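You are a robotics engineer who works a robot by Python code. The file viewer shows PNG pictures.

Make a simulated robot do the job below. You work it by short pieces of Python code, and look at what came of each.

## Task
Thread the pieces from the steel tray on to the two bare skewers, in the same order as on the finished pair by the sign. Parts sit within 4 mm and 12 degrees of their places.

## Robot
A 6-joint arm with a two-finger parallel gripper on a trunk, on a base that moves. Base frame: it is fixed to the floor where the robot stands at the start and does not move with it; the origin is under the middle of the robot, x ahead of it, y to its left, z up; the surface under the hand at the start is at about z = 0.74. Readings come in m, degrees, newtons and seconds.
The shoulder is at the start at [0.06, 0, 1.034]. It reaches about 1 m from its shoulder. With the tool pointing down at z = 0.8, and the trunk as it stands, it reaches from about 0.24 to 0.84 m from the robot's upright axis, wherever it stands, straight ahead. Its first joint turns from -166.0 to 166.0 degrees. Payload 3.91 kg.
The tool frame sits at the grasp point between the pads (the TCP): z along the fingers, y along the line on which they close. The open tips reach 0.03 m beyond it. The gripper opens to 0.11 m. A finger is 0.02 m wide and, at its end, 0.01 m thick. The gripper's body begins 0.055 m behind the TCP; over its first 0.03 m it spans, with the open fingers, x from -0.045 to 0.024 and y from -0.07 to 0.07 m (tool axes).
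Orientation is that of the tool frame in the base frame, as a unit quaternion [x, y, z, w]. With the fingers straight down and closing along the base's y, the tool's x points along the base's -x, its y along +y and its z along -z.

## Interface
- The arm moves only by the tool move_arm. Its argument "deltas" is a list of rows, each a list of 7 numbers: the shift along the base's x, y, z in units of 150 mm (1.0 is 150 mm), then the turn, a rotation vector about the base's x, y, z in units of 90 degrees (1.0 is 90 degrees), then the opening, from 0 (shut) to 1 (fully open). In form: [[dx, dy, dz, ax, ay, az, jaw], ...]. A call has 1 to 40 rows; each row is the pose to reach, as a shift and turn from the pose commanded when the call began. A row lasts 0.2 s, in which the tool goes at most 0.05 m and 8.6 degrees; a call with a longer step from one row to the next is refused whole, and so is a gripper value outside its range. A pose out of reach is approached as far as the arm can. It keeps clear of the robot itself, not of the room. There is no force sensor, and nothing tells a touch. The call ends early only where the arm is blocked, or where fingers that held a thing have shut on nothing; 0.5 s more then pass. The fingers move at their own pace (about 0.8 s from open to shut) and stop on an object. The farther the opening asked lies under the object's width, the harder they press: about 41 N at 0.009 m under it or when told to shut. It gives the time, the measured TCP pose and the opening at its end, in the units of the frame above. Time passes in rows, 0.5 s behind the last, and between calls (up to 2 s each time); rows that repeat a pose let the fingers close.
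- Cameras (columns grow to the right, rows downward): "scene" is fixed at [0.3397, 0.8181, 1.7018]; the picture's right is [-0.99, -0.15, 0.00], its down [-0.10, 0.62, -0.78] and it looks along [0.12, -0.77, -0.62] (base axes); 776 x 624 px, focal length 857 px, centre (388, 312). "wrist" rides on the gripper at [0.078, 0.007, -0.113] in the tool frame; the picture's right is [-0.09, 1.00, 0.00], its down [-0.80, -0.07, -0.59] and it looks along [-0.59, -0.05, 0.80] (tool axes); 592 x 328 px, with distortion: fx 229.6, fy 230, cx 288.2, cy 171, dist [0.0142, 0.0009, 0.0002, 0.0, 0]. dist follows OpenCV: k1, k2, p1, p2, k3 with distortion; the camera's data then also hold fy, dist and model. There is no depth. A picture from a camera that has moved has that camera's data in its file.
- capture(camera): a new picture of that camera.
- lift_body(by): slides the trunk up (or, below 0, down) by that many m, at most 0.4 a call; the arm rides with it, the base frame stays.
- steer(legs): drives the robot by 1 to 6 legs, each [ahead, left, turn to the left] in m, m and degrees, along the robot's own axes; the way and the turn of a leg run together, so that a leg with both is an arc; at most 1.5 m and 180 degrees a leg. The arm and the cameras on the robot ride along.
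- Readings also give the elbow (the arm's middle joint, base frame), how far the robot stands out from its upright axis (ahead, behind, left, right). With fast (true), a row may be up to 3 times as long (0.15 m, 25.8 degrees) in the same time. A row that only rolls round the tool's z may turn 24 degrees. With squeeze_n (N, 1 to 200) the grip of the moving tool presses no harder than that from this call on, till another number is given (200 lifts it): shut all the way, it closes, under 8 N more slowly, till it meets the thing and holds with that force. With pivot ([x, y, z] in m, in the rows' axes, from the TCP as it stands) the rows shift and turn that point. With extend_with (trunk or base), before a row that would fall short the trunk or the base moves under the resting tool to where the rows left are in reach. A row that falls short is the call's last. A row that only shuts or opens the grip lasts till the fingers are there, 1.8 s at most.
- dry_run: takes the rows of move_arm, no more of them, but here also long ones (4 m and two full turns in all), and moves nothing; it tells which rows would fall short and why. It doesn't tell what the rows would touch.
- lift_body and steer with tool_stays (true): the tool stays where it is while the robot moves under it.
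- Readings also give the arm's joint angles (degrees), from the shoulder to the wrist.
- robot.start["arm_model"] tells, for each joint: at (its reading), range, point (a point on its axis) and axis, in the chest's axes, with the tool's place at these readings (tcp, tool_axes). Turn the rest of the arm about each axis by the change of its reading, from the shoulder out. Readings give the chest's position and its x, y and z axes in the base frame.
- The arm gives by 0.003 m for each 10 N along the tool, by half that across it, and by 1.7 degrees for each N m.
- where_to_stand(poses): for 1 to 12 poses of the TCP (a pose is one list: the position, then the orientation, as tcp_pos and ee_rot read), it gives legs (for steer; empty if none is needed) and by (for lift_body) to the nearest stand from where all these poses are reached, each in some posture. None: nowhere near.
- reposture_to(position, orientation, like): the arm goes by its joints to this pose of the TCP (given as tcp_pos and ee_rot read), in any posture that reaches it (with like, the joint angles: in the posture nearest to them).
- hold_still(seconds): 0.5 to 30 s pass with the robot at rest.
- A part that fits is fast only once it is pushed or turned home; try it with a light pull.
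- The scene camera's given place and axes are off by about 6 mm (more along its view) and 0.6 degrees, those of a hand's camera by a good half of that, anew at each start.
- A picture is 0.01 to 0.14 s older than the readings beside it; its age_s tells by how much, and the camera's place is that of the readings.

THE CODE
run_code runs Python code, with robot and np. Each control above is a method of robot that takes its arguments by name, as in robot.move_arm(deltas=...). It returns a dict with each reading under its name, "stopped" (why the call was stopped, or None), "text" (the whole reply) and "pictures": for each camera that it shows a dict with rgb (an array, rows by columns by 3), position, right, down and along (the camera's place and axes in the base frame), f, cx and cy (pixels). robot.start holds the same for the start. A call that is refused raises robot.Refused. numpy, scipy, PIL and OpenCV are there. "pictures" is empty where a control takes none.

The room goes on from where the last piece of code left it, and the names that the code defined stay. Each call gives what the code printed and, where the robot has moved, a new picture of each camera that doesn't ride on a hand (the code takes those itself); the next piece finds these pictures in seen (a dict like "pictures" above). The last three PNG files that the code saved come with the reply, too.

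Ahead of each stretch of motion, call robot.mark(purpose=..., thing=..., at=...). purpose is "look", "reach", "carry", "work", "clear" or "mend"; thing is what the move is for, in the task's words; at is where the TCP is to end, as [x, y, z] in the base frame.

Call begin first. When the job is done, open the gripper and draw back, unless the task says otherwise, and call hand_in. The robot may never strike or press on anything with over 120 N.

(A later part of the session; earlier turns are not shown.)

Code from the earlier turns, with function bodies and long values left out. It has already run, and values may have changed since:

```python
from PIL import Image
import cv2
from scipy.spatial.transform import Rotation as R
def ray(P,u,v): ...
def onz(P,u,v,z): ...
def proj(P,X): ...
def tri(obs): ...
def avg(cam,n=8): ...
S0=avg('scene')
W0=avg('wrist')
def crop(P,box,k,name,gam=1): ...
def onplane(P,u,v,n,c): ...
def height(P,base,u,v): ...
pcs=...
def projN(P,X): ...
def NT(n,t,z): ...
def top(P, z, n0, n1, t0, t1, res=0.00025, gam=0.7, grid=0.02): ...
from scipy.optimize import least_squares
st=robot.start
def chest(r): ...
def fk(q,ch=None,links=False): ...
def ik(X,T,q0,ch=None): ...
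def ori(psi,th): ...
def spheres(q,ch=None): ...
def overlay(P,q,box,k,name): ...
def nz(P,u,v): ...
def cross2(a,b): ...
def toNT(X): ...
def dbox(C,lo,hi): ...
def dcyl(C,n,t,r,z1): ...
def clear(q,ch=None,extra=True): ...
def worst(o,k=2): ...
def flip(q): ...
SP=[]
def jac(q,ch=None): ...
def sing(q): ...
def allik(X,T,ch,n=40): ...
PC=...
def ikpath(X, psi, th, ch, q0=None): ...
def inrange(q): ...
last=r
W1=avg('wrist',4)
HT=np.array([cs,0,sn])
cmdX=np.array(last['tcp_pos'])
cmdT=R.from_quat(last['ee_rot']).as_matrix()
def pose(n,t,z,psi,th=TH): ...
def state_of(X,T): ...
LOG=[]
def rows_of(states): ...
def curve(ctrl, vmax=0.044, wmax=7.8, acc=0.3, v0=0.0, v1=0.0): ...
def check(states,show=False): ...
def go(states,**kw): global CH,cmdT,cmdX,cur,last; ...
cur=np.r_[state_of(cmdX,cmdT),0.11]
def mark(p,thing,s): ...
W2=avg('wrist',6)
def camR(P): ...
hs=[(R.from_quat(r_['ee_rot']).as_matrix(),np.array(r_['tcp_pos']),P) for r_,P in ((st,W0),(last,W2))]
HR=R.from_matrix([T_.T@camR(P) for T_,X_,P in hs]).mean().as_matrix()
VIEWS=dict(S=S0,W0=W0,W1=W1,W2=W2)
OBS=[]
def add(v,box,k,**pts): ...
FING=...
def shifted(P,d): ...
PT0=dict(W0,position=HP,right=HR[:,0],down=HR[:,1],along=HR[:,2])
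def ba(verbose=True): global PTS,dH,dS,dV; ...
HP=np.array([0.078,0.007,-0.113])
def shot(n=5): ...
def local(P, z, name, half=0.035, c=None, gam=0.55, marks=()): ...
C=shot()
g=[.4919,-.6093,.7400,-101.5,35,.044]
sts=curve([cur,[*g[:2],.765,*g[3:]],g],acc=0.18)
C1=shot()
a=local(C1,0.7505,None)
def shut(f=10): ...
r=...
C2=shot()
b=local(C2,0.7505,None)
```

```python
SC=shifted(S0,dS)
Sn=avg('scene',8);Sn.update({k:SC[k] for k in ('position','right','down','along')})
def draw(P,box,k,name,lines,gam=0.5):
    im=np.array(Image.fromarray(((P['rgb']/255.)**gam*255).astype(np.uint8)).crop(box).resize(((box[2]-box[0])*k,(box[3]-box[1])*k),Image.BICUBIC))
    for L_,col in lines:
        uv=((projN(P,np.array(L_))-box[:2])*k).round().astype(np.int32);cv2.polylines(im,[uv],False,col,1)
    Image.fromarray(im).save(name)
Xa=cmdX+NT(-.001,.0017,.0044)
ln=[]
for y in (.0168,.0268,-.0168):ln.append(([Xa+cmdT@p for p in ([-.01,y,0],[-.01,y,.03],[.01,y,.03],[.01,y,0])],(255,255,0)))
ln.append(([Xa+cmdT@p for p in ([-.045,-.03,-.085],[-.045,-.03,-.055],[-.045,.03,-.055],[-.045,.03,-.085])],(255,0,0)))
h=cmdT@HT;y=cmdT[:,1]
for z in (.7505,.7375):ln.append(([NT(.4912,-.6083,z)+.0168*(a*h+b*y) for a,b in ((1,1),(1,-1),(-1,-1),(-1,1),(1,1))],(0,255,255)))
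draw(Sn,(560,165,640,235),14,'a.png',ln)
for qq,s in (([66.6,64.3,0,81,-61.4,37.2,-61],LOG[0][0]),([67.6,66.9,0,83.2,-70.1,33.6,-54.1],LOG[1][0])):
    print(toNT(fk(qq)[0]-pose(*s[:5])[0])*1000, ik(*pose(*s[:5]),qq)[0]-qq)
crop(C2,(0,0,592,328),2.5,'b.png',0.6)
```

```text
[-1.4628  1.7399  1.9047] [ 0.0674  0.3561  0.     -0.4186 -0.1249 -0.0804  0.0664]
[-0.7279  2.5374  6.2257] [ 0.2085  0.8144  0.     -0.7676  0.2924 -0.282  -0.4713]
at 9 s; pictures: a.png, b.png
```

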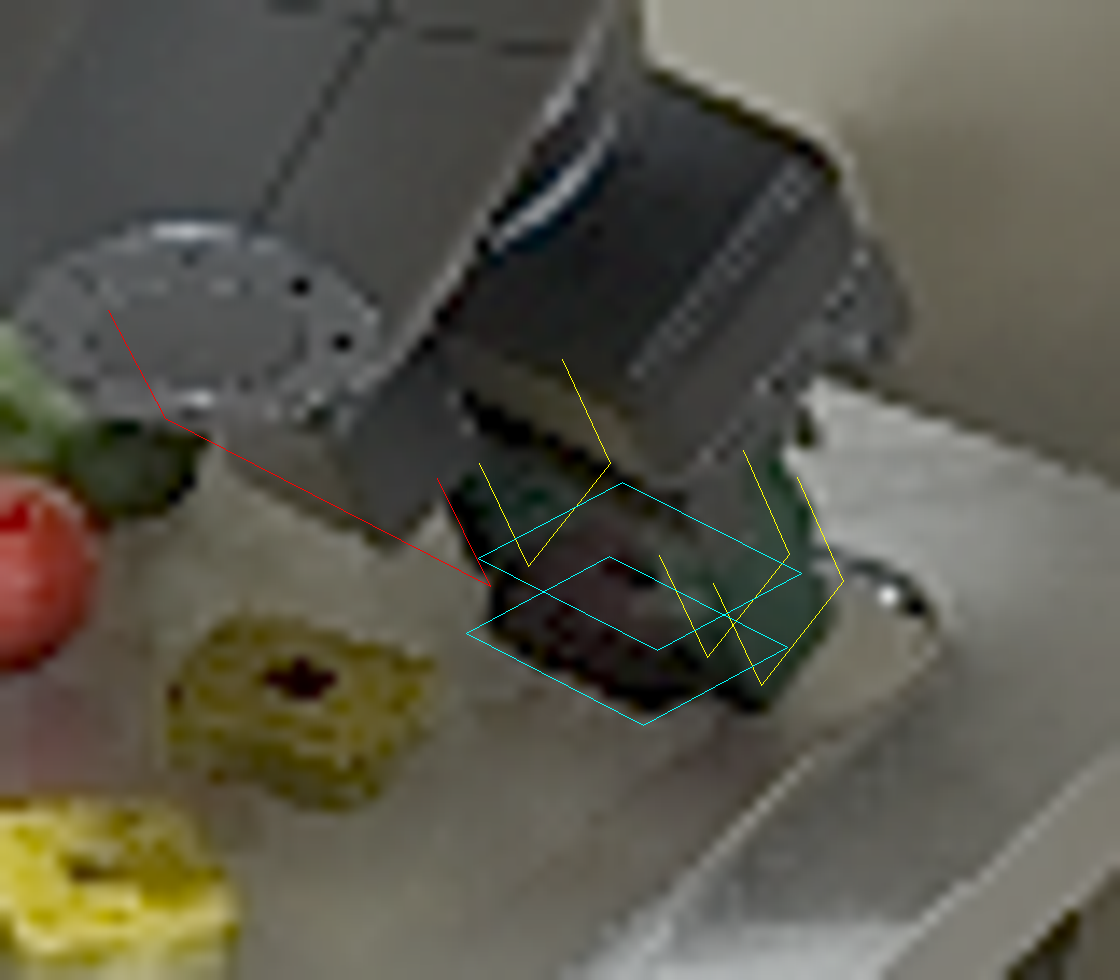

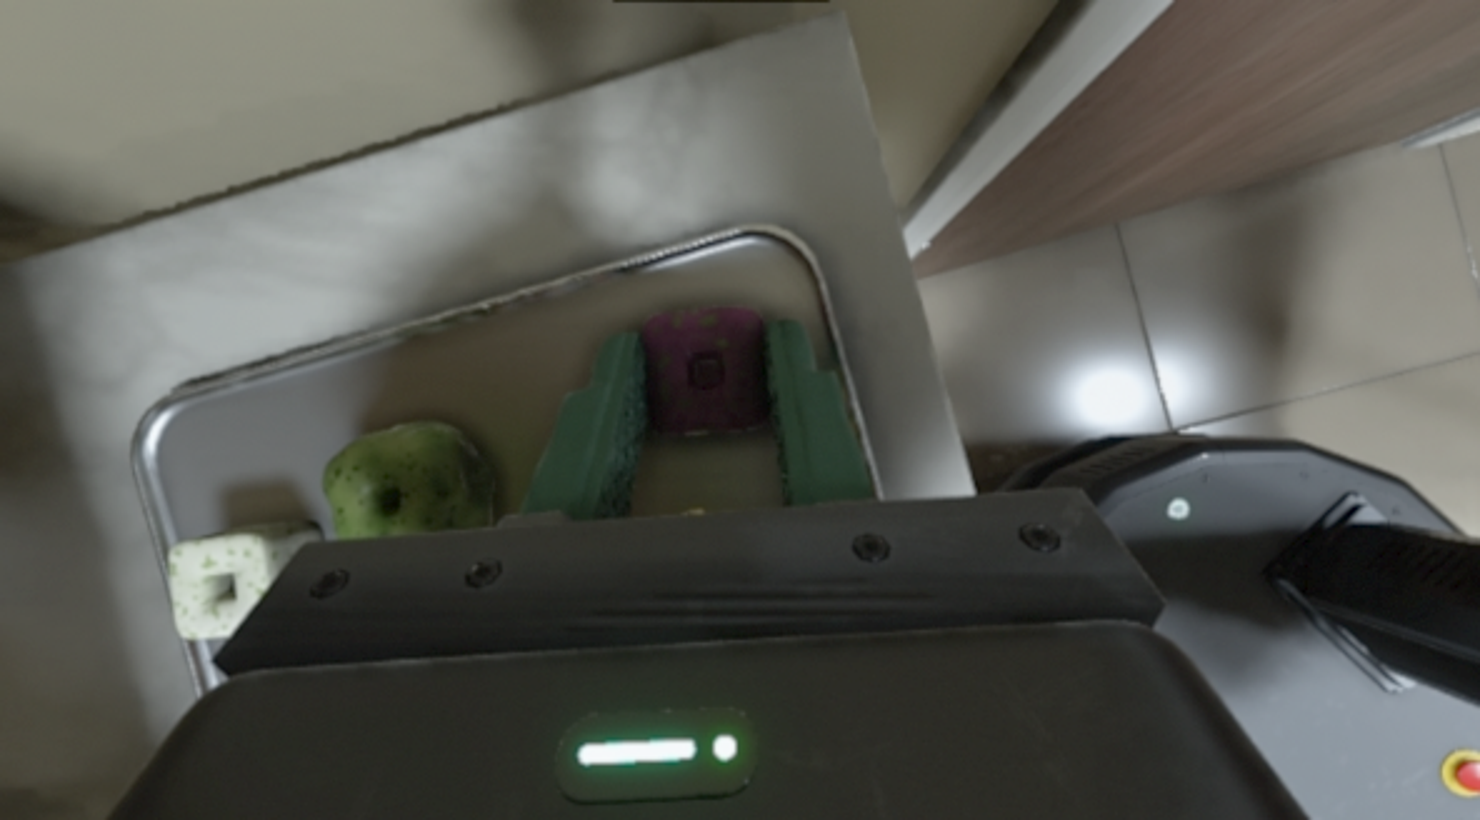

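```python
VIEWS['W3']=C2['raw']
add('W3',(0,0),2.5,pur2=(706,370),g4=(385,498),whi2=(218,588),c3=(845,11))
ba(False)
c=cur.copy()
sts=curve([c,[*c[:2],.80,c[3],35,0],[.46,-.55,.87,-101,35,0],[.42,-.25,.93,-105,35,0],[.43,0.0,.945,-135,35,0],[.54,.17,.935,-178,35,0],[.592,.21,.92,-180,35,0]])
check(sts,True)
print(robot.dry_run(deltas=rows_of(sts))['text'])
```

```text
hand [ 2.8057 -1.7296  0.1404] [0.1661 0.2223 0.2359] scene [-0.2781 -0.7473  9.7807] [-0.0116  0.1583  0.3614] rms 0.5414755163205548
[(('W1', 'pur2'), array([-0.1, -1.1]))]
0 [   0.492   -0.609    0.749 -101.498   35.       0.   ] [ 68.  67.   0.  83. -69.  34. -56.] 0.064 [('table', 0.036, 'body'), ('shelf', 0.073, 'flange')]
1 [   0.49    -0.606    0.77  -101.482   35.       0.   ] [ 67.  64.   0.  84. -66.  34. -58.] 0.0658 [('table', 0.057, 'body'), ('shelf', 0.066, 'flange')]
2 [   0.485   -0.595    0.801 -101.447   35.       0.   ] [ 66.  60.   0.  87. -64.  35. -60.] 0.0685 [('shelf', 0.063, 'wrist'), ('table', 0.089, 'body')]
3 [   0.476   -0.567    0.832 -101.478   35.       0.   ] [ 65.  55.   0.  92. -63.  36. -60.] 0.0712 [('shelf', 0.072, 'wrist'), ('table', 0.12, 'body')]
4 [   0.465   -0.532    0.855 -101.662   35.       0.   ] [ 62.  50.   0.  97. -62.  38. -57.] 0.0736 [('shelf', 0.081, 'wrist'), ('filt', 0.134, 'wrist')]
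5 [   0.457   -0.493    0.871 -102.      35.       0.   ] [ 58.  46.   0. 102. -61.  39. -54.] 0.0767 [('shelf', 0.089, 'wrist'), ('filt', 0.12, 'wrist')]
6 [   0.449   -0.452    0.884 -102.53    35.       0.   ] [ 54.  42.   0. 106. -59.  41. -51.] 0.081 [('shelf', 0.094, 'body'), ('filt', 0.109, 'wrist')]
7 [   0.443   -0.41     0.895 -103.318   35.       0.   ] [ 48.  39.   0. 110. -56.  43. -48.] 0.087 [('shelf', 0.096, 'body'), ('filt', 0.101, 'wrist')]
8 [   0.438   -0.368    0.904 -104.429   35.       0.   ] [ 42.  37.   0. 112. -52.  47. -46.] 0.0951 [('filt', 0.094, 'wrist'), ('shelf', 0.097, 'body')]
9 [   0.433   -0.326    0.912 -105.933   35.       0.   ] [ 36.  35.   0. 113. -47.  50. -43.] 0.1054 [('filt', 0.074, 'body'), ('shelf', 0.097, 'body')]
10 [   0.43    -0.283    0.919 -107.928   35.       0.   ] [ 29.  34.   0. 113. -42.  54. -40.] 0.1179 [('filt', 0.058, 'body'), ('shelf', 0.104, 'body')]
11 [   0.427   -0.24     0.925 -110.548   35.       0.   ] [ 23.  33.   0. 112. -36.  59. -36.] 0.1319 [('filt', 0.047, 'body'), ('f_filt', 0.095, 'finger')]
12 [   0.426   -0.196    0.93  -113.936   35.       0.   ] [ 16.  33.   0. 110. -30.  64. -32.] 0.146 [('filt', 0.043, 'body'), ('f_filt', 0.088, 'finger')]
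13 [   0.427   -0.153    0.934 -118.178   35.       0.   ] [ 11.  34.   0. 106. -24.  69. -28.] 0.1587 [('filt', 0.045, 'body'), ('f_filt', 0.087, 'finger')]
14 [   0.431   -0.109    0.937 -123.337   35.       0.   ] [  7.  35.   0. 101. -19.  75. -23.] 0.1682 [('filt', 0.05, 'body'), ('f_filt', 0.089, 'finger')]
15 [   0.438   -0.066    0.939 -129.429   35.       0.   ] [  3.  37.   0.  96. -13.  80. -17.] 0.1735 [('filt', 0.059, 'body'), ('f_candle', 0.094, 'finger')]
16 [   0.448   -0.023    0.94  -136.411   35.       0.   ] [  1.  40.   0.  89.  -8.  85. -11.] 0.1744 [('filt', 0.07, 'body'), ('f_candle', 0.071, 'finger')]
17 [   0.462    0.018    0.94  -144.04    35.       0.   ] [-0. 43.  0. 82. -3. 90. -4.] 0.1716 [('f_candle', 0.059, 'finger'), ('filt', 0.082, 'body')]
18 [   0.479    0.056    0.939 -151.724   35.       0.   ] [-1. 47.  0. 74.  2. 94.  3.] 0.1662 [('f_candle', 0.057, 'finger'), ('filt', 0.094, 'body')]
19 [   0.498    0.093    0.938 -159.408   35.       0.   ] [-1. 50.  0. 67.  6. 98. 10.] 0.1585 [('f_candle', 0.062, 'finger'), ('B', 0.106, 'body')]
20 [   0.52     0.129    0.935 -167.072   35.       0.   ] [ -2.  54.   0.  59.  11. 101.  18.] 0.1484 [('f_candle', 0.08, 'finger'), ('B', 0.104, 'body')]
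21 [   0.546    0.165    0.931 -173.907   35.       0.   ] [ -2.  58.   0.  50.  15. 104.  25.] 0.1357 [('A', 0.105, 'body'), ('B', 0.107, 'body')]
22 [   0.57     0.19     0.926 -178.022   35.       0.   ] [ -2.  62.   0.  42.  17. 106.  30.] 0.1231 [('A', 0.112, 'body'), ('B', 0.113, 'body')]
23 [   0.585    0.205    0.922 -179.635   35.       0.   ] [ -2.  65.   0.  36.  18. 109.  33.] 0.1134 [('B', 0.118, 'body'), ('A', 0.119, 'body')]
24 [   0.592    0.21     0.92  -180.      35.       0.   ] [ -2.  67.   0.  33.  19. 110.  34.] 0.1089 [('B', 0.12, 'body'), ('A', 0.122, 'body')]
25 rows; ok True sing 0.064 max dq [7. 5. 0. 9. 6. 5. 8.] [('table', 0.036, 'body@0'), ('filt', 0.043, 'body@12'), ('f_candle', 0.057, 'finger@18'), ('shelf', 0.063, 'wrist@2')]
every row is in reach
at 9 s; pictures: scene
```

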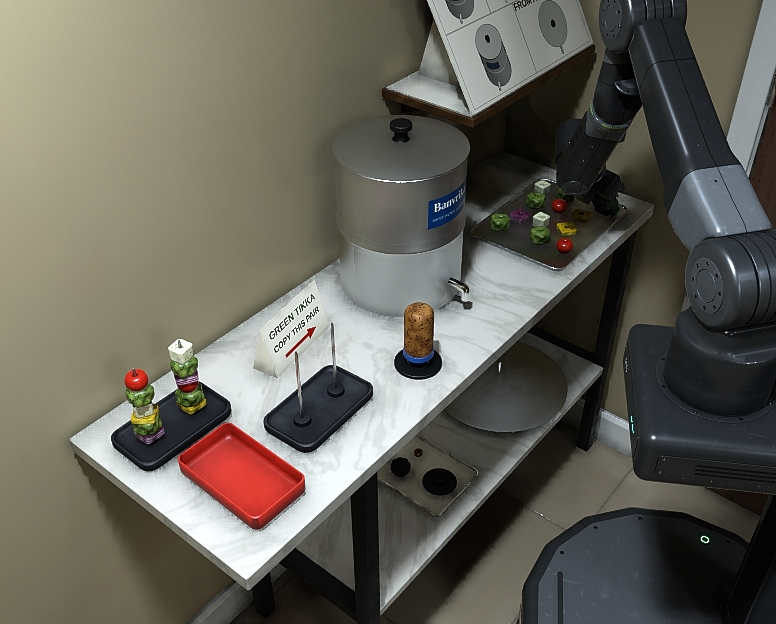

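```python
def clear(q,ch=None):
    C,r=spheres(q,ch);names=[s[3] for s in SP]
    X,T=fk(q,ch);C=toNT(C)
    D=dict(shelf=dbox(C,[.613,-.75,1.02],[.9,-.265,1.5]),wall=C[:,1]+0.71,filt=dcyl(C,.681,-.15,.12,1.035),tap=dbox(C,[.52,-.18,.7],[.6,-.13,.82]),candle=dcyl(C,.507,.022,.025,.88),A=dcyl(C,*SK['A'],.003,.893),B=dcyl(C,*SK['B'],.003,.893),table=dbox(C,[.42,-.75,0],[.9,.5,.77]),sign=dbox(C,[.692,.03,.7],[.74,.2,.83]),model=dcyl(C,.725,.325,.022,.893))
    F=toNT(np.array([X+T@[0,y,z] for y in (-.02,.02) for z in (0.02,-0.01,-0.04)]))
    out={k:((d-r).min(),names[np.argmin(d-r)]) for k,d in D.items()}
    out['f_candle']=((dcyl(F,.507,.022,.025,.88)-.022).min(),'finger');out['f_filt']=((dcyl(F,.681,-.15,.12,1.035)-.022).min(),'finger');out['f_tap']=((dbox(F,[.52,-.18,.7],[.6,-.13,.82])-.022).min(),'finger')
    return out
SK=dict(A=toNT(PTS['At'])[:2],B=toNT(PTS['Bt'])[:2]);print(SK,PTS['At'][2],PTS['Ab'][2],PTS['c3'][2],PTS['pur2'][2])
sts=curve([c,[*c[:2],.80,c[3],35,0],[.455,-.55,.87,-101,35,0],[.40,-.25,.93,-105,35,0],[.42,0.0,.945,-135,35,0],[.54,.17,.935,-178,35,0],[.592,.21,.92,-180,35,0]])
assert check(sts)
mark('carry','onion piece',[*SK['A'],.765,-180,35])
r=go(sts)
C3=shot();crop(C3,(0,0,592,328),2.5,'a.png',0.7)
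crop(C3,(190,60,380,210),7,'b.png',0.6)
def scene(n=4):
    P=avg('scene',n);SC=shifted(S0,dS);P.update({k:SC[k] for k in ('position','right','down','along')});return P
S3=scene();crop(S3,(240,260,380,450),6,'c.png',0.8)
```

```text
{'A': array([0.5653, 0.2371]), 'B': array([0.5683, 0.1566])} 0.8906875232055484 0.7581603082164552 0.7341287079402682 0.7537636980097119
25 rows; ok True sing 0.064 max dq [7. 5. 0. 9. 6. 5. 8.] [('table', 0.031, 'body@0'), ('filt', 0.05, 'body@13'), ('f_candle', 0.051, 'finger@18'), ('shelf', 0.061, 'wrist@2')]
t 14.6 stopped None err mm [ 0.5 -1.9 -0.8] deg [-0.08 -0.07  0.  ] grip 0.0336 q [-1.6, 66.0, 0.0, 34.5, 18.6, 109.0, 33.4] chest z 1.0341
camera-derived pose - commanded: mm [-0.3 -2.9  0.3] deg [-0.18 -0.13 -0.16]
at 15 s; pictures: scene, a.png, b.png, c.png
```

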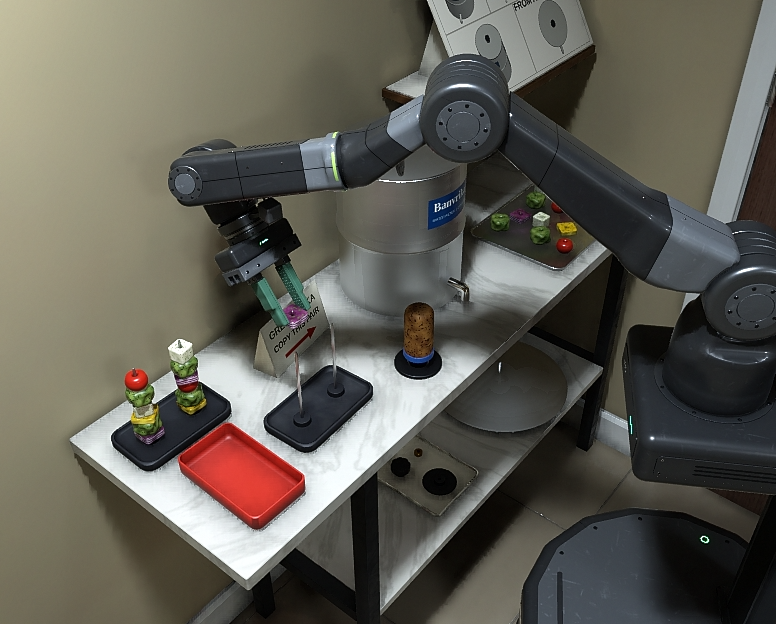

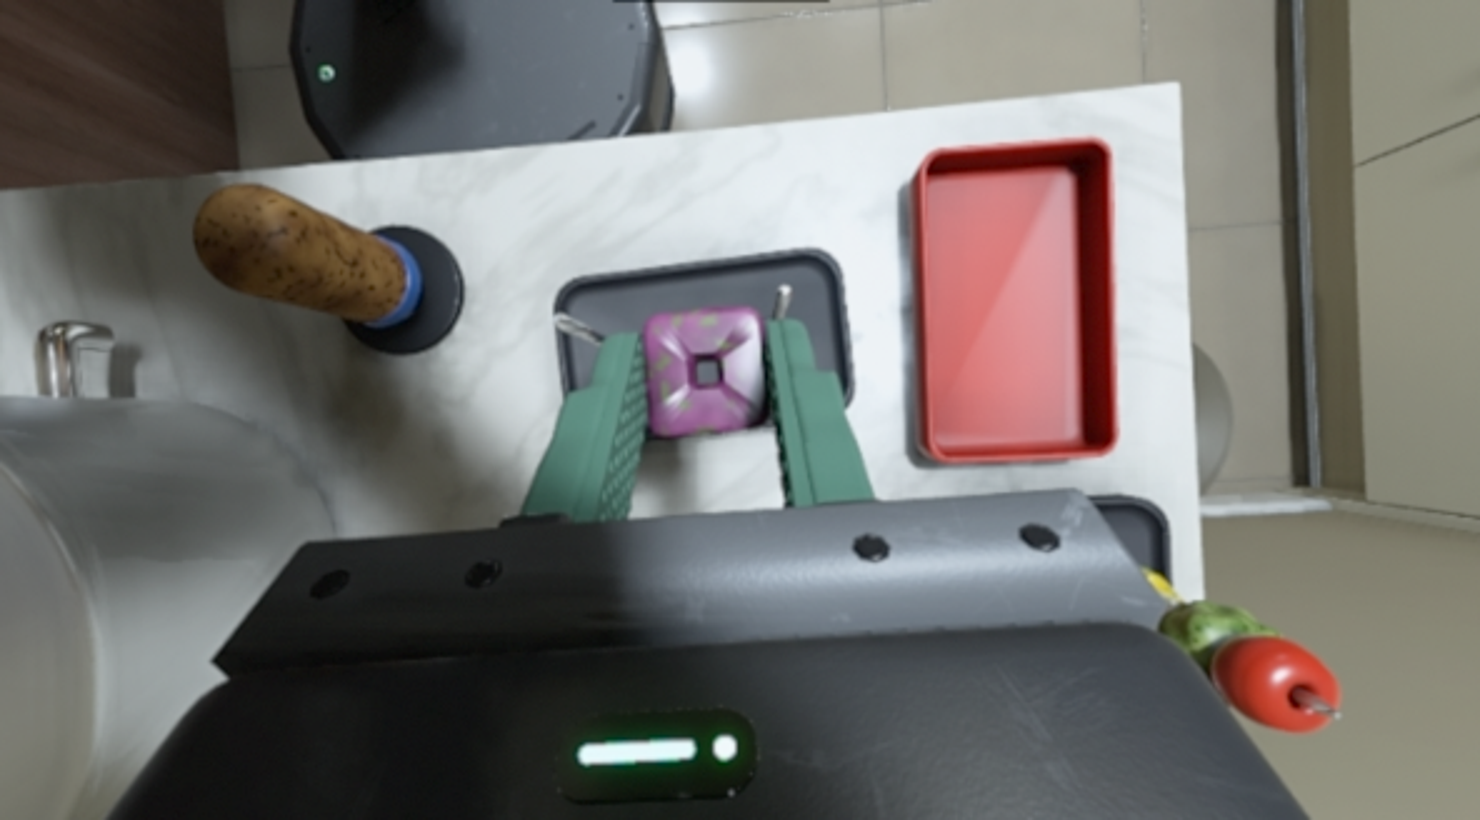

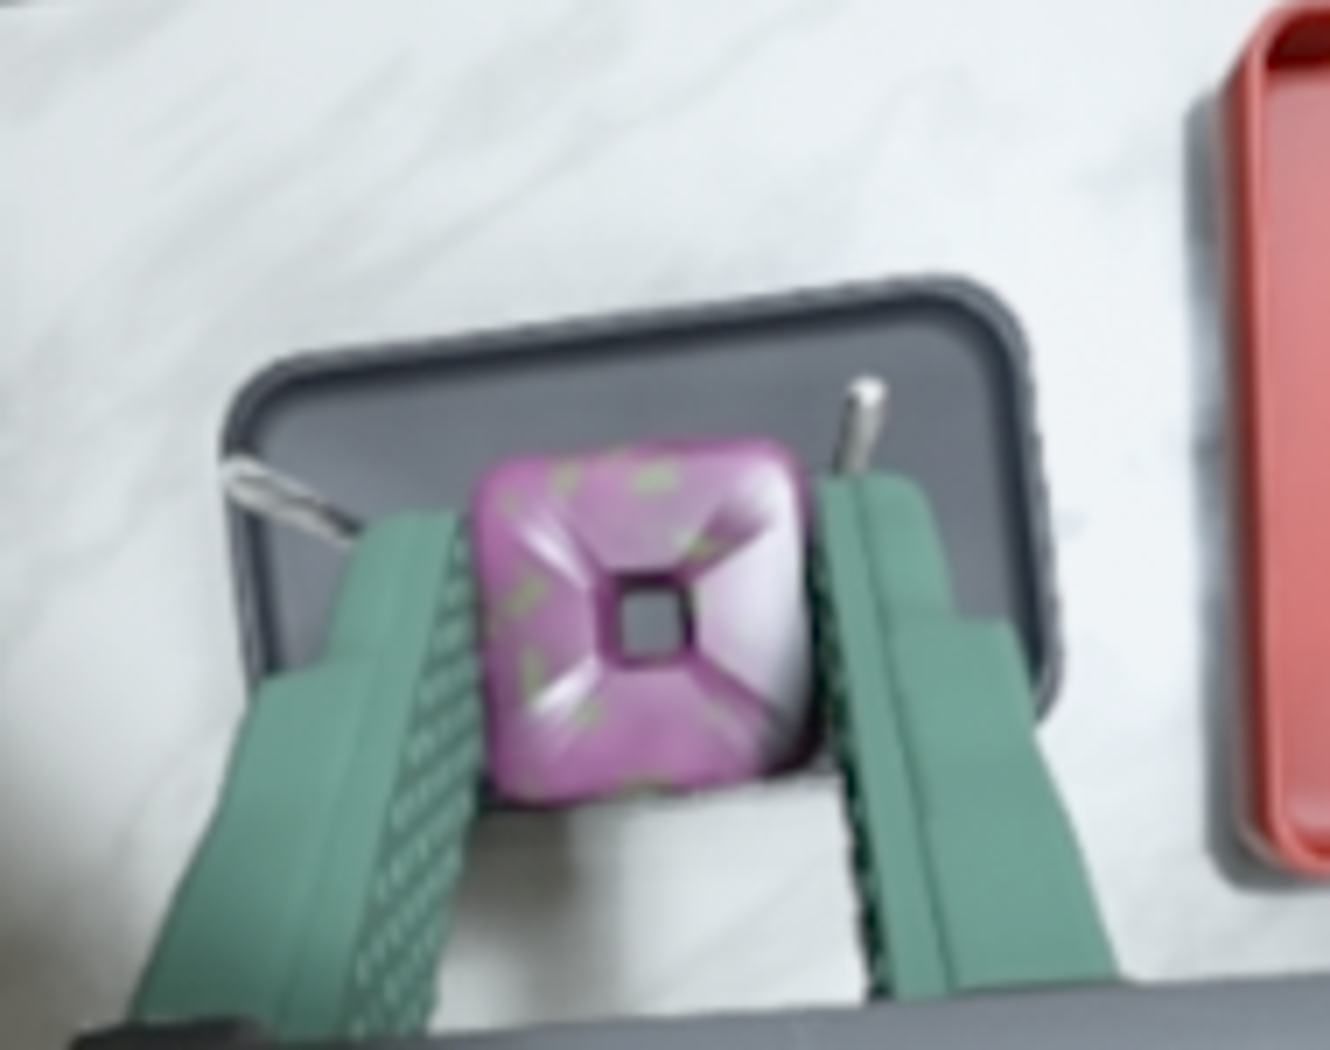

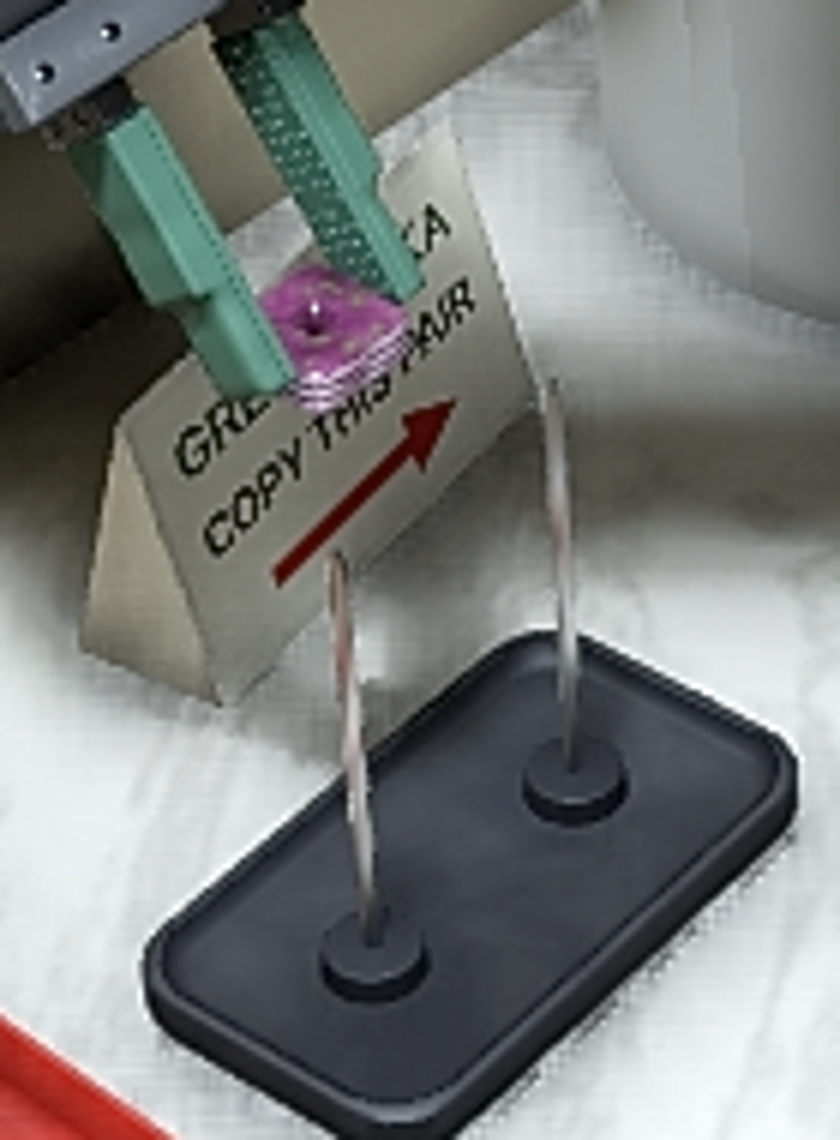

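```python
VIEWS['W4']=C3['raw']
add('W4',(190,60),7,At=(868,381),Bt=(228,466),held=(648,620),fL=(453,512),fR=(820,478))
add('W4',(0,0),2.5,c2=(1180,83),mAt=(1341,716))
add('S',(240,260),6,held=(315,322),fL=(401,303),fR=(296,376))
ba()
print('nominal',[toNT(cmdX+cmdT@[.01,y,.03]) for y in (-.0168,.0168)])
for z in (.888,.891,.894):print(z,toNT(onz(C3,190+868/7,60+381/7,z)),toNT(onz(C3,190+228/7,60+466/7,z)))
print('hole',toNT(onz(C3,190+649/7,60+620/7,.926))-cur[:3])
a=local(C3,.926,None,half=.025,gam=.8);b=local(C3,.892,None,half=.025,c=SK['A'],gam=.8);d=local(C3,.892,None,half=.025,c=SK['B'],gam=.8)
Image.fromarray(np.hstack([a[:500,:500],b[:500,:500],d[:500,:500]])).save('a.png')
```

```text
hand [ 3.0883 -1.43    0.1639] [0.2774 0.1575 0.1673] scene [ 3.4849 -0.4462 20.8795] [0.0805 0.1424 0.3906] rms 0.5766750094614373
[]
red1 [ 0.4838 -0.4234  0.7666] [0.9 1.  1.9]
yel1 [ 0.5153 -0.4885  0.7521] [1.  1.2 2.1]
yel2 [ 0.5164 -0.5514  0.7538] [0.9 1.8 2.9]
pur1 [ 0.6125 -0.4698  0.7557] [1.3 1.6 2.3]
pur2 [ 0.4903 -0.6077  0.755 ] [0.8 0.8 1.9]
whi1 [ 0.5649 -0.4733  0.7672] [1.  1.2 2. ]
whi2 [ 0.6306 -0.5866  0.7652] [1.1 1.2 2. ]
red2 [ 0.5655 -0.5453  0.7666] [1.  1.6 2.4]
g1 [ 0.5388 -0.4254  0.7684] [1.  1.1 1.9]
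g2 [ 0.6258 -0.4156  0.7695] [1.1 1.4 2.1]
g3 [ 0.6144 -0.5337  0.7687] [1.1 1.6 2.2]
g4 [ 0.58   -0.5976  0.7659] [1.  1.1 2. ]
At [0.5621 0.233  0.8928] [1.  1.  1.5]
Bt [0.5655 0.1541 0.8927] [1.  1.  1.5]
Ab [0.5624 0.2329 0.7614] [1.2 1.2 1.9]
mAt [0.714  0.3979 0.8931] [1.6 1.4 1.9]
c2 [0.4324 0.4782 0.7349] [1.7 2.3 1.8]
c3 [ 0.4222 -0.7012  0.7351] [1.3 1.1 1.8]
held [0.5913 0.2067 0.9299] [0.9 0.9 1.8]
fL [0.5793 0.1886 0.9305] [1.  0.9 1.8]
fR [0.5792 0.2246 0.9312] [1.  0.9 1.7]
nominal [array([0.5793, 0.1932, 0.9315]), array([0.5793, 0.2268, 0.9315])]
0.888 [0.5613 0.2362 0.888 ] [0.5651 0.156  0.888 ]
0.891 [0.562  0.2359 0.891 ] [0.5657 0.1569 0.891 ]
0.894 [0.5626 0.2357 0.894 ] [0.5663 0.1579 0.894 ]
hole [-0.0007 -0.0005  0.006 ]
at 15 s; pictures: a.png
```

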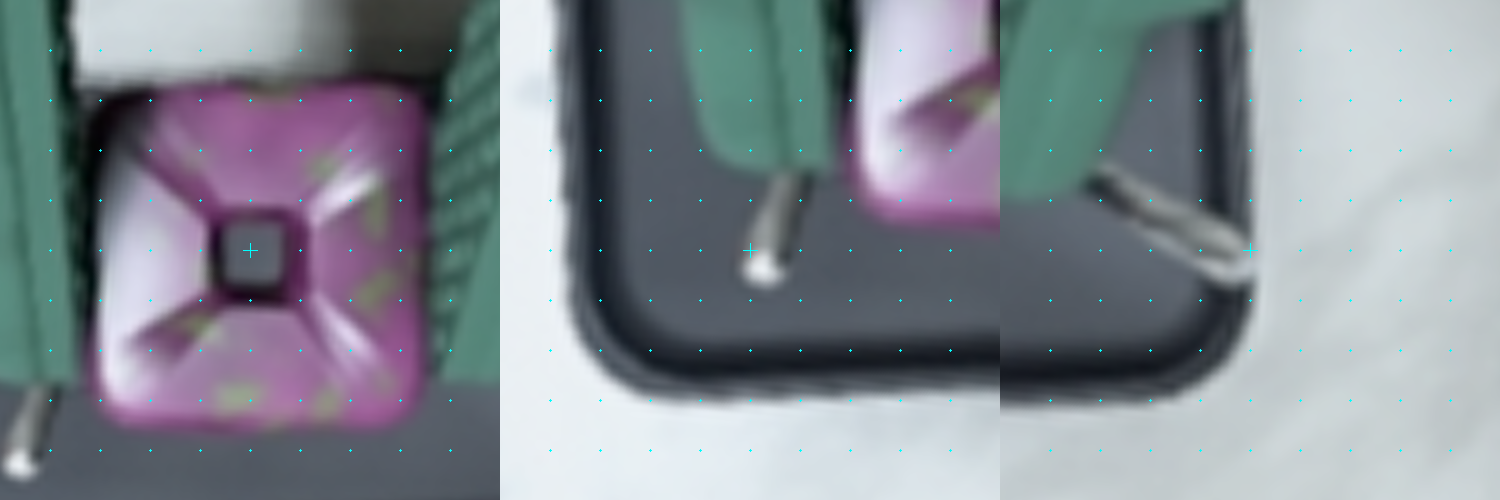

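```python
SK=dict(A=np.array([.5624,.2358]),B=np.array([.566,.1575]))
for n_ in PC:PC[n_]=toNT(PTS[n_])
def recal(P):
    Pt=shifted(PT0,dH);X,T=pose(*P['state'][:5]);P['position']=X+T@Pt['position'];P['right'],P['down'],P['along']=(T@camR(Pt)).T
recal(C3)
SK['A']=toNT(onz(C3,190+868/7,60+381/7,.893))[:2];SK['B']=toNT(onz(C3,190+228/7,60+466/7,.893))[:2]
ho=(toNT(onz(C3,190+649/7,60+620/7,.926))-cur[:3])[:2];print(SK,ho)
g=[*(SK['A']-ho),.898,-180,35,0]
sts=curve([cur,[*g[:2],.917,*g[3:]],g],acc=0.2)
assert check(sts)
r=go(sts)
C4=shot();local(C4,.893,'a.png',half=.025,gam=.8)
im=top(C4,.897,cur[0]-.01,cur[0]+.01,cur[1]-.01,cur[1]+.01,res=0.000025,gam=.8,grid=0)
for i in range(0,800,40):
    for j in range(0,800,40):cv2.circle(im,(i,j),1,(0,255,255),-1)
cv2.drawMarker(im,(400,400),(0,255,255),cv2.MARKER_CROSS,14,1);Image.fromarray(im).save('b.png')
S4=scene();crop(S4,(240,280,380,450),6,'c.png',0.8)
```

```text
{'A': array([0.5623, 0.2358]), 'B': array([0.566 , 0.1575])} [-0.0007 -0.0004]
5 rows; ok True sing 0.1103 max dq [1. 1. 0. 2. 0. 2. 1.] [('model', 0.084, 'body@4'), ('B', 0.088, 'body@4'), ('A', 0.088, 'body@4'), ('sign', 0.13, 'body@4')]
t 15.9 stopped None err mm [-0.9  1.8  0.5] deg [-0.08 -0.07  0.  ] grip 0.0336 q [-5.0, 65.6, 0.0, 38.8, 19.9, 104.4, 35.3] chest z 1.0341
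camera-derived pose - commanded: mm [-2.3  1.9  1.2] deg [-0.09 -0.13 -0.19]
at 16 s; pictures: scene, a.png, b.png, c.png
```

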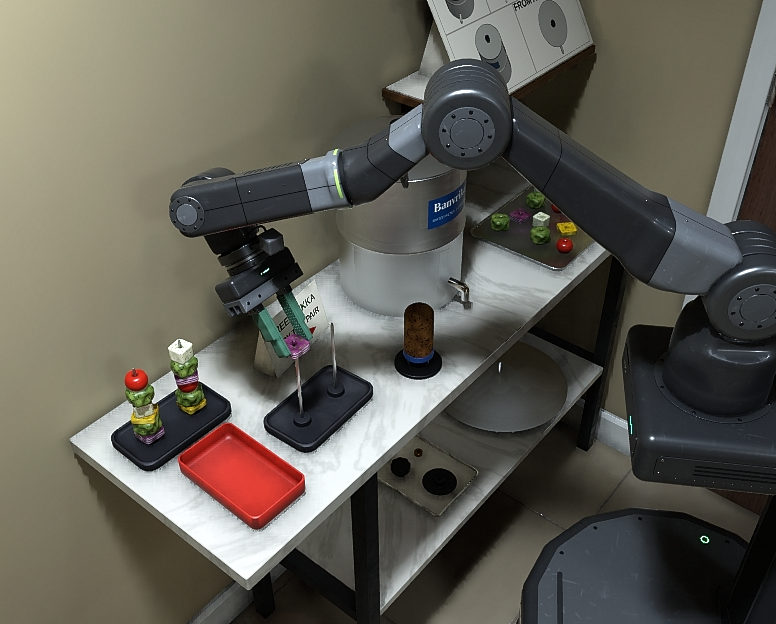

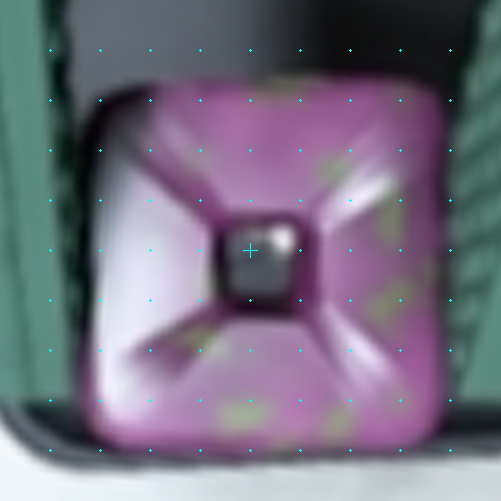

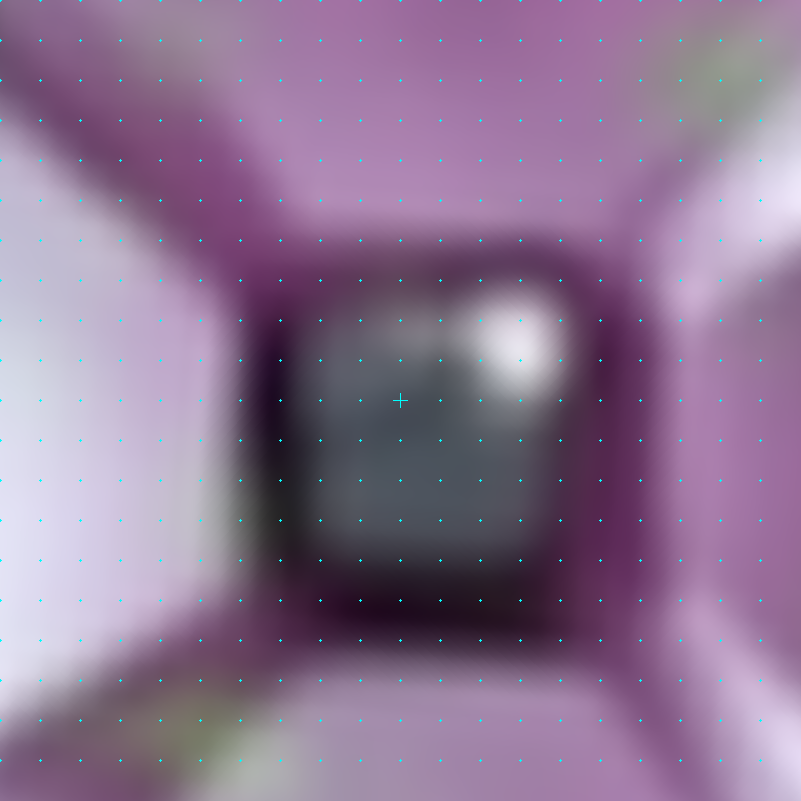

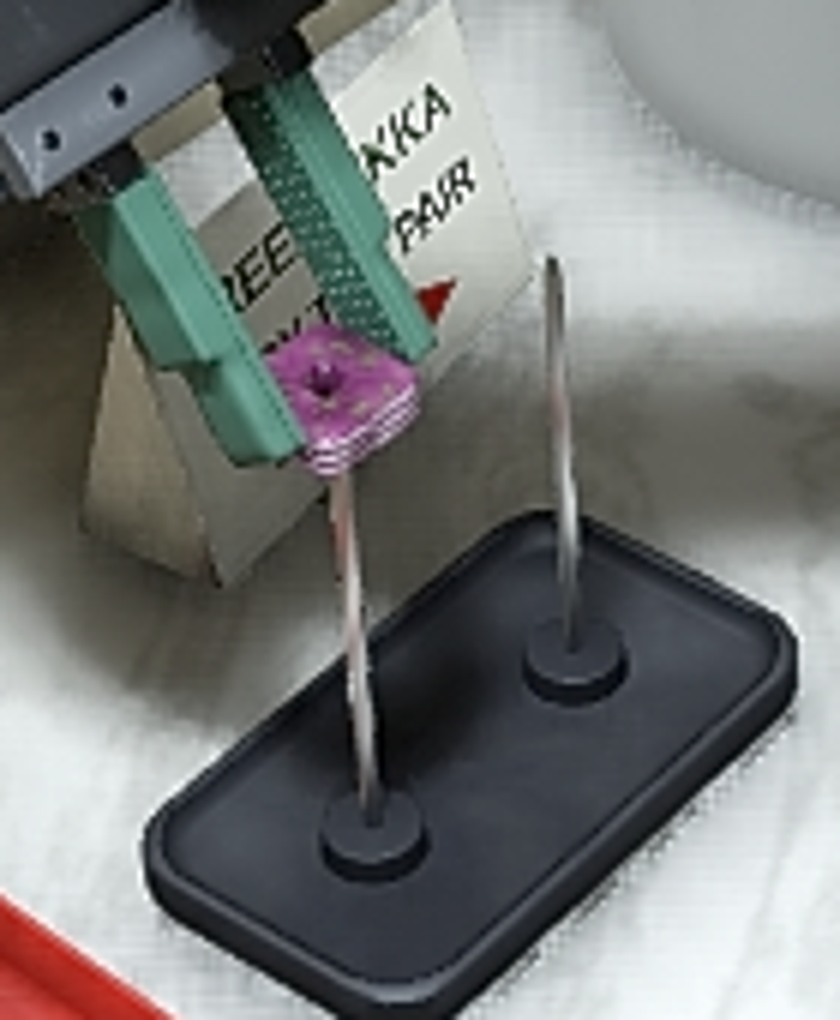

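```python
for qq,s in (([-1.6,66.0,0,34.5,18.6,109,33.4],LOG[3][0]),([-5,65.6,0,38.8,19.9,104.4,35.3],LOG[4][0])):
    print(toNT(fk(qq)[0]-pose(*s[:5])[0])*1000, ik(*pose(*s[:5]),qq)[0]-qq)
print(last['text'])
C5=shot(6)
print(np.abs(C5['rgb'].astype(int)-C4['rgb']).mean())
crop(C5,(0,0,592,328),2.5,'a.png',0.7)
a=top(C3,.755,.49,.64,.08,.36,res=.0004,grid=0.02);b=top(C5,.755,.49,.64,.08,.36,res=.0004,grid=0.02)
Image.fromarray(np.vstack([a,b])).save('b.png')
d1=local(C3,.893,None,half=.02,c=SK['B'],gam=.8);d2=local(C5,.893,None,half=.02,c=SK['B'],gam=.8);d3=local(C5,.893,None,half=.02,gam=.8)
Image.fromarray(np.hstack([d1[:400,:400],d2[:400,:400],d3[:400,:400]])).save('c.png')
```

```text
[-1.3341 -2.1043 -0.5227] [-0.0376  0.3944  0.     -0.8865  0.2536  0.5958  0.109 ]
[-3.1108  2.2089  0.0943] [ 0.3388  0.2237  0.     -0.4404  0.0208  0.2759 -0.3227]
t: 15.9
tcp_pos: [0.6167, -0.0813, 0.9288]
ee_rot: [0.247, 0.921, 0.077, -0.29]
grip_width: 0.0336
joint angles: [-5.0, 65.6, 0.0, 38.8, 19.9, 104.4, 35.3]
elbow: [0.3819, -0.1101, 1.2575]
joints allow a turn about the tool's z of: [130.0, -200.0]
trunk travel left (down, up): [-0.449, 0.091]
robot x, y, heading: [-0.0481, -0.1435, 0.4]
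stands out: [0.819, 0.28, 0.28, 0.28]
chest position: [-0.0473, -0.1436, 1.0341]
chest axes: [[1.0, 0.0048, -0.0022], [-0.0048, 1.0, -0.0002], [0.0022, 0.0002, 1.0]]
camera-derived pose - commanded: mm [-2.3  1.9  1.2] deg [-0.09 -0.13 -0.19]
2.000123599208965
at 16 s; pictures: a.png, b.png, c.png
```

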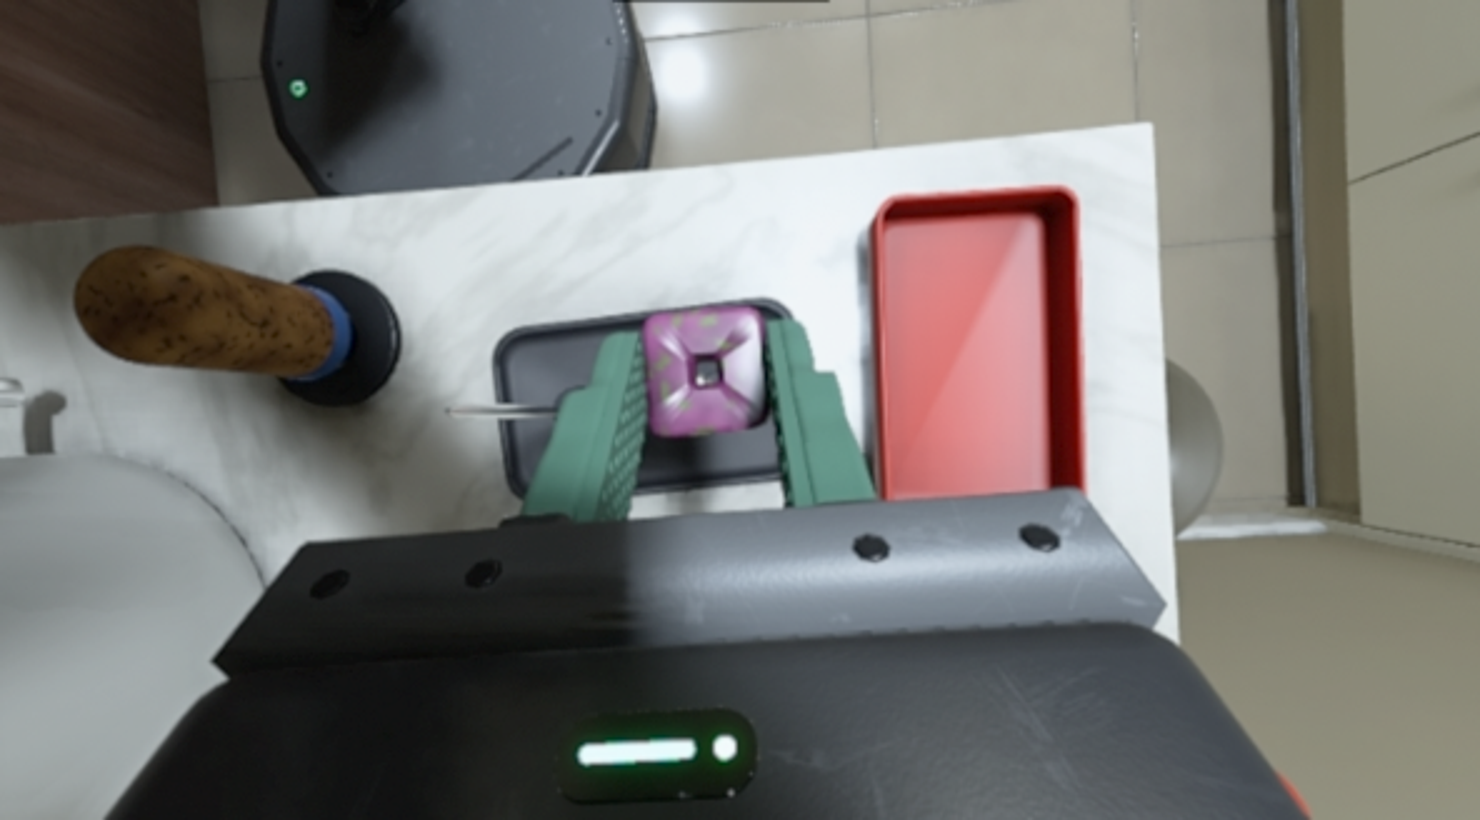

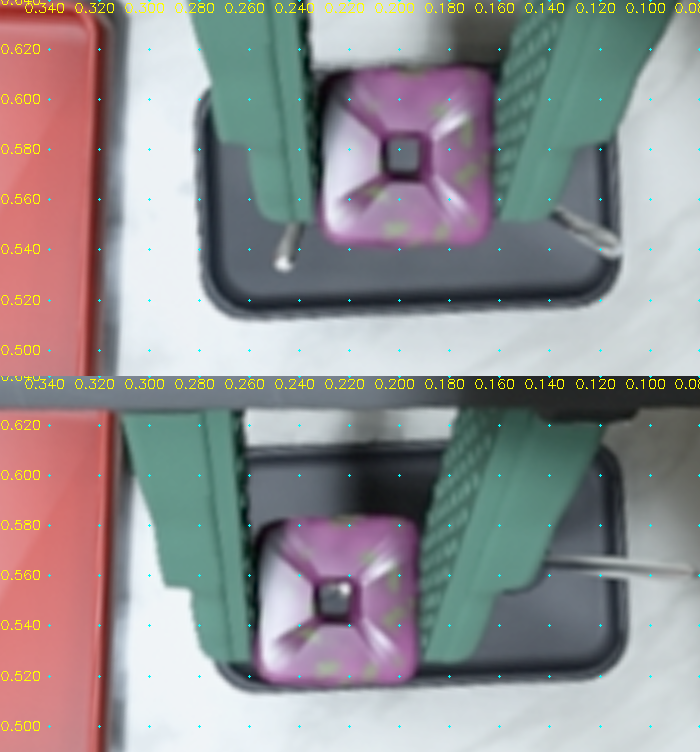

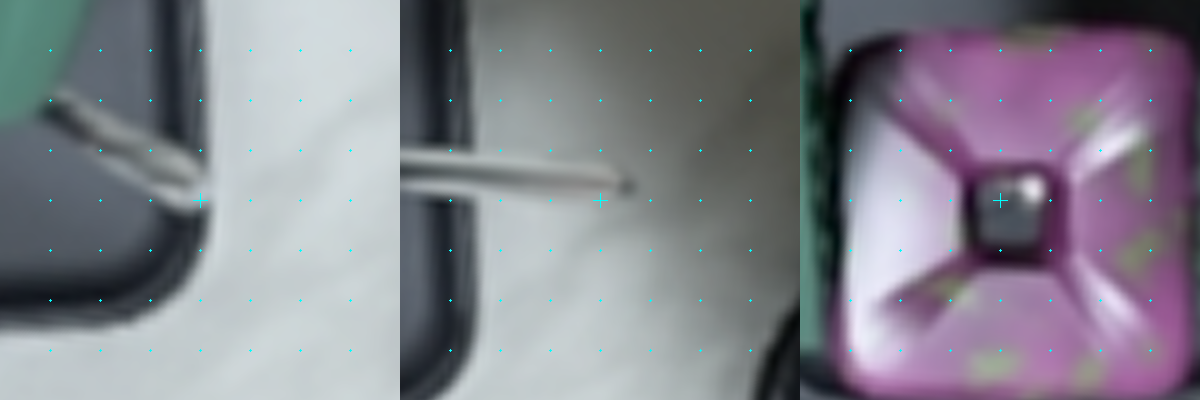

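```python
def hole_view(P,z,half=.012,gam=.8,res=0.00004):
    n,t=P['state'][:2];m=int(round(half/res));st_=int(round(.001/res))
    im=top(P,z,n-half,n+half,t-half,t+half,res=res,gam=gam,grid=0)[:2*m,:2*m].copy()
    for i in range(0,2*m,st_):
        for j in range(0,2*m,st_):cv2.circle(im,(i,j),1,(0,255,255),-1)
    cv2.drawMarker(im,(m,m),(0,255,255),cv2.MARKER_CROSS,14,1);return im
g=cur+[.0018,-.0025,0,0,0,0]
sts=[g+[0,0,dz,0,0,0] for dz in (-.001,-.004,-.009,-.015,-.020,-.023)]
r=go(sts)
C6=shot();Image.fromarray(np.hstack([hole_view(C6,cur[2]+.006),hole_view(C6,.892)])).save('a.png')
a=top(C5,.755,.49,.64,.08,.36,res=.0003,grid=0.02);b=top(C6,.755,.49,.64,.08,.36,res=.0003,grid=0.02)
Image.fromarray(np.vstack([a,b])).save('b.png')
S5=scene();crop(S5,(240,280,380,450),6,'c.png',0.8)
```

```text
t 17.5 stopped None err mm [-0.4  0.7  1.4] deg [-0.11  0.04  0.01] grip 0.0336 q [-4.6, 67.5, 0.0, 38.9, 19.6, 102.8, 34.3] chest z 1.0341
camera-derived pose - commanded: mm [-1.3  0.8  0.7] deg [-0.23  0.06 -0.06]
at 18 s; pictures: scene, a.png, b.png, c.png
```

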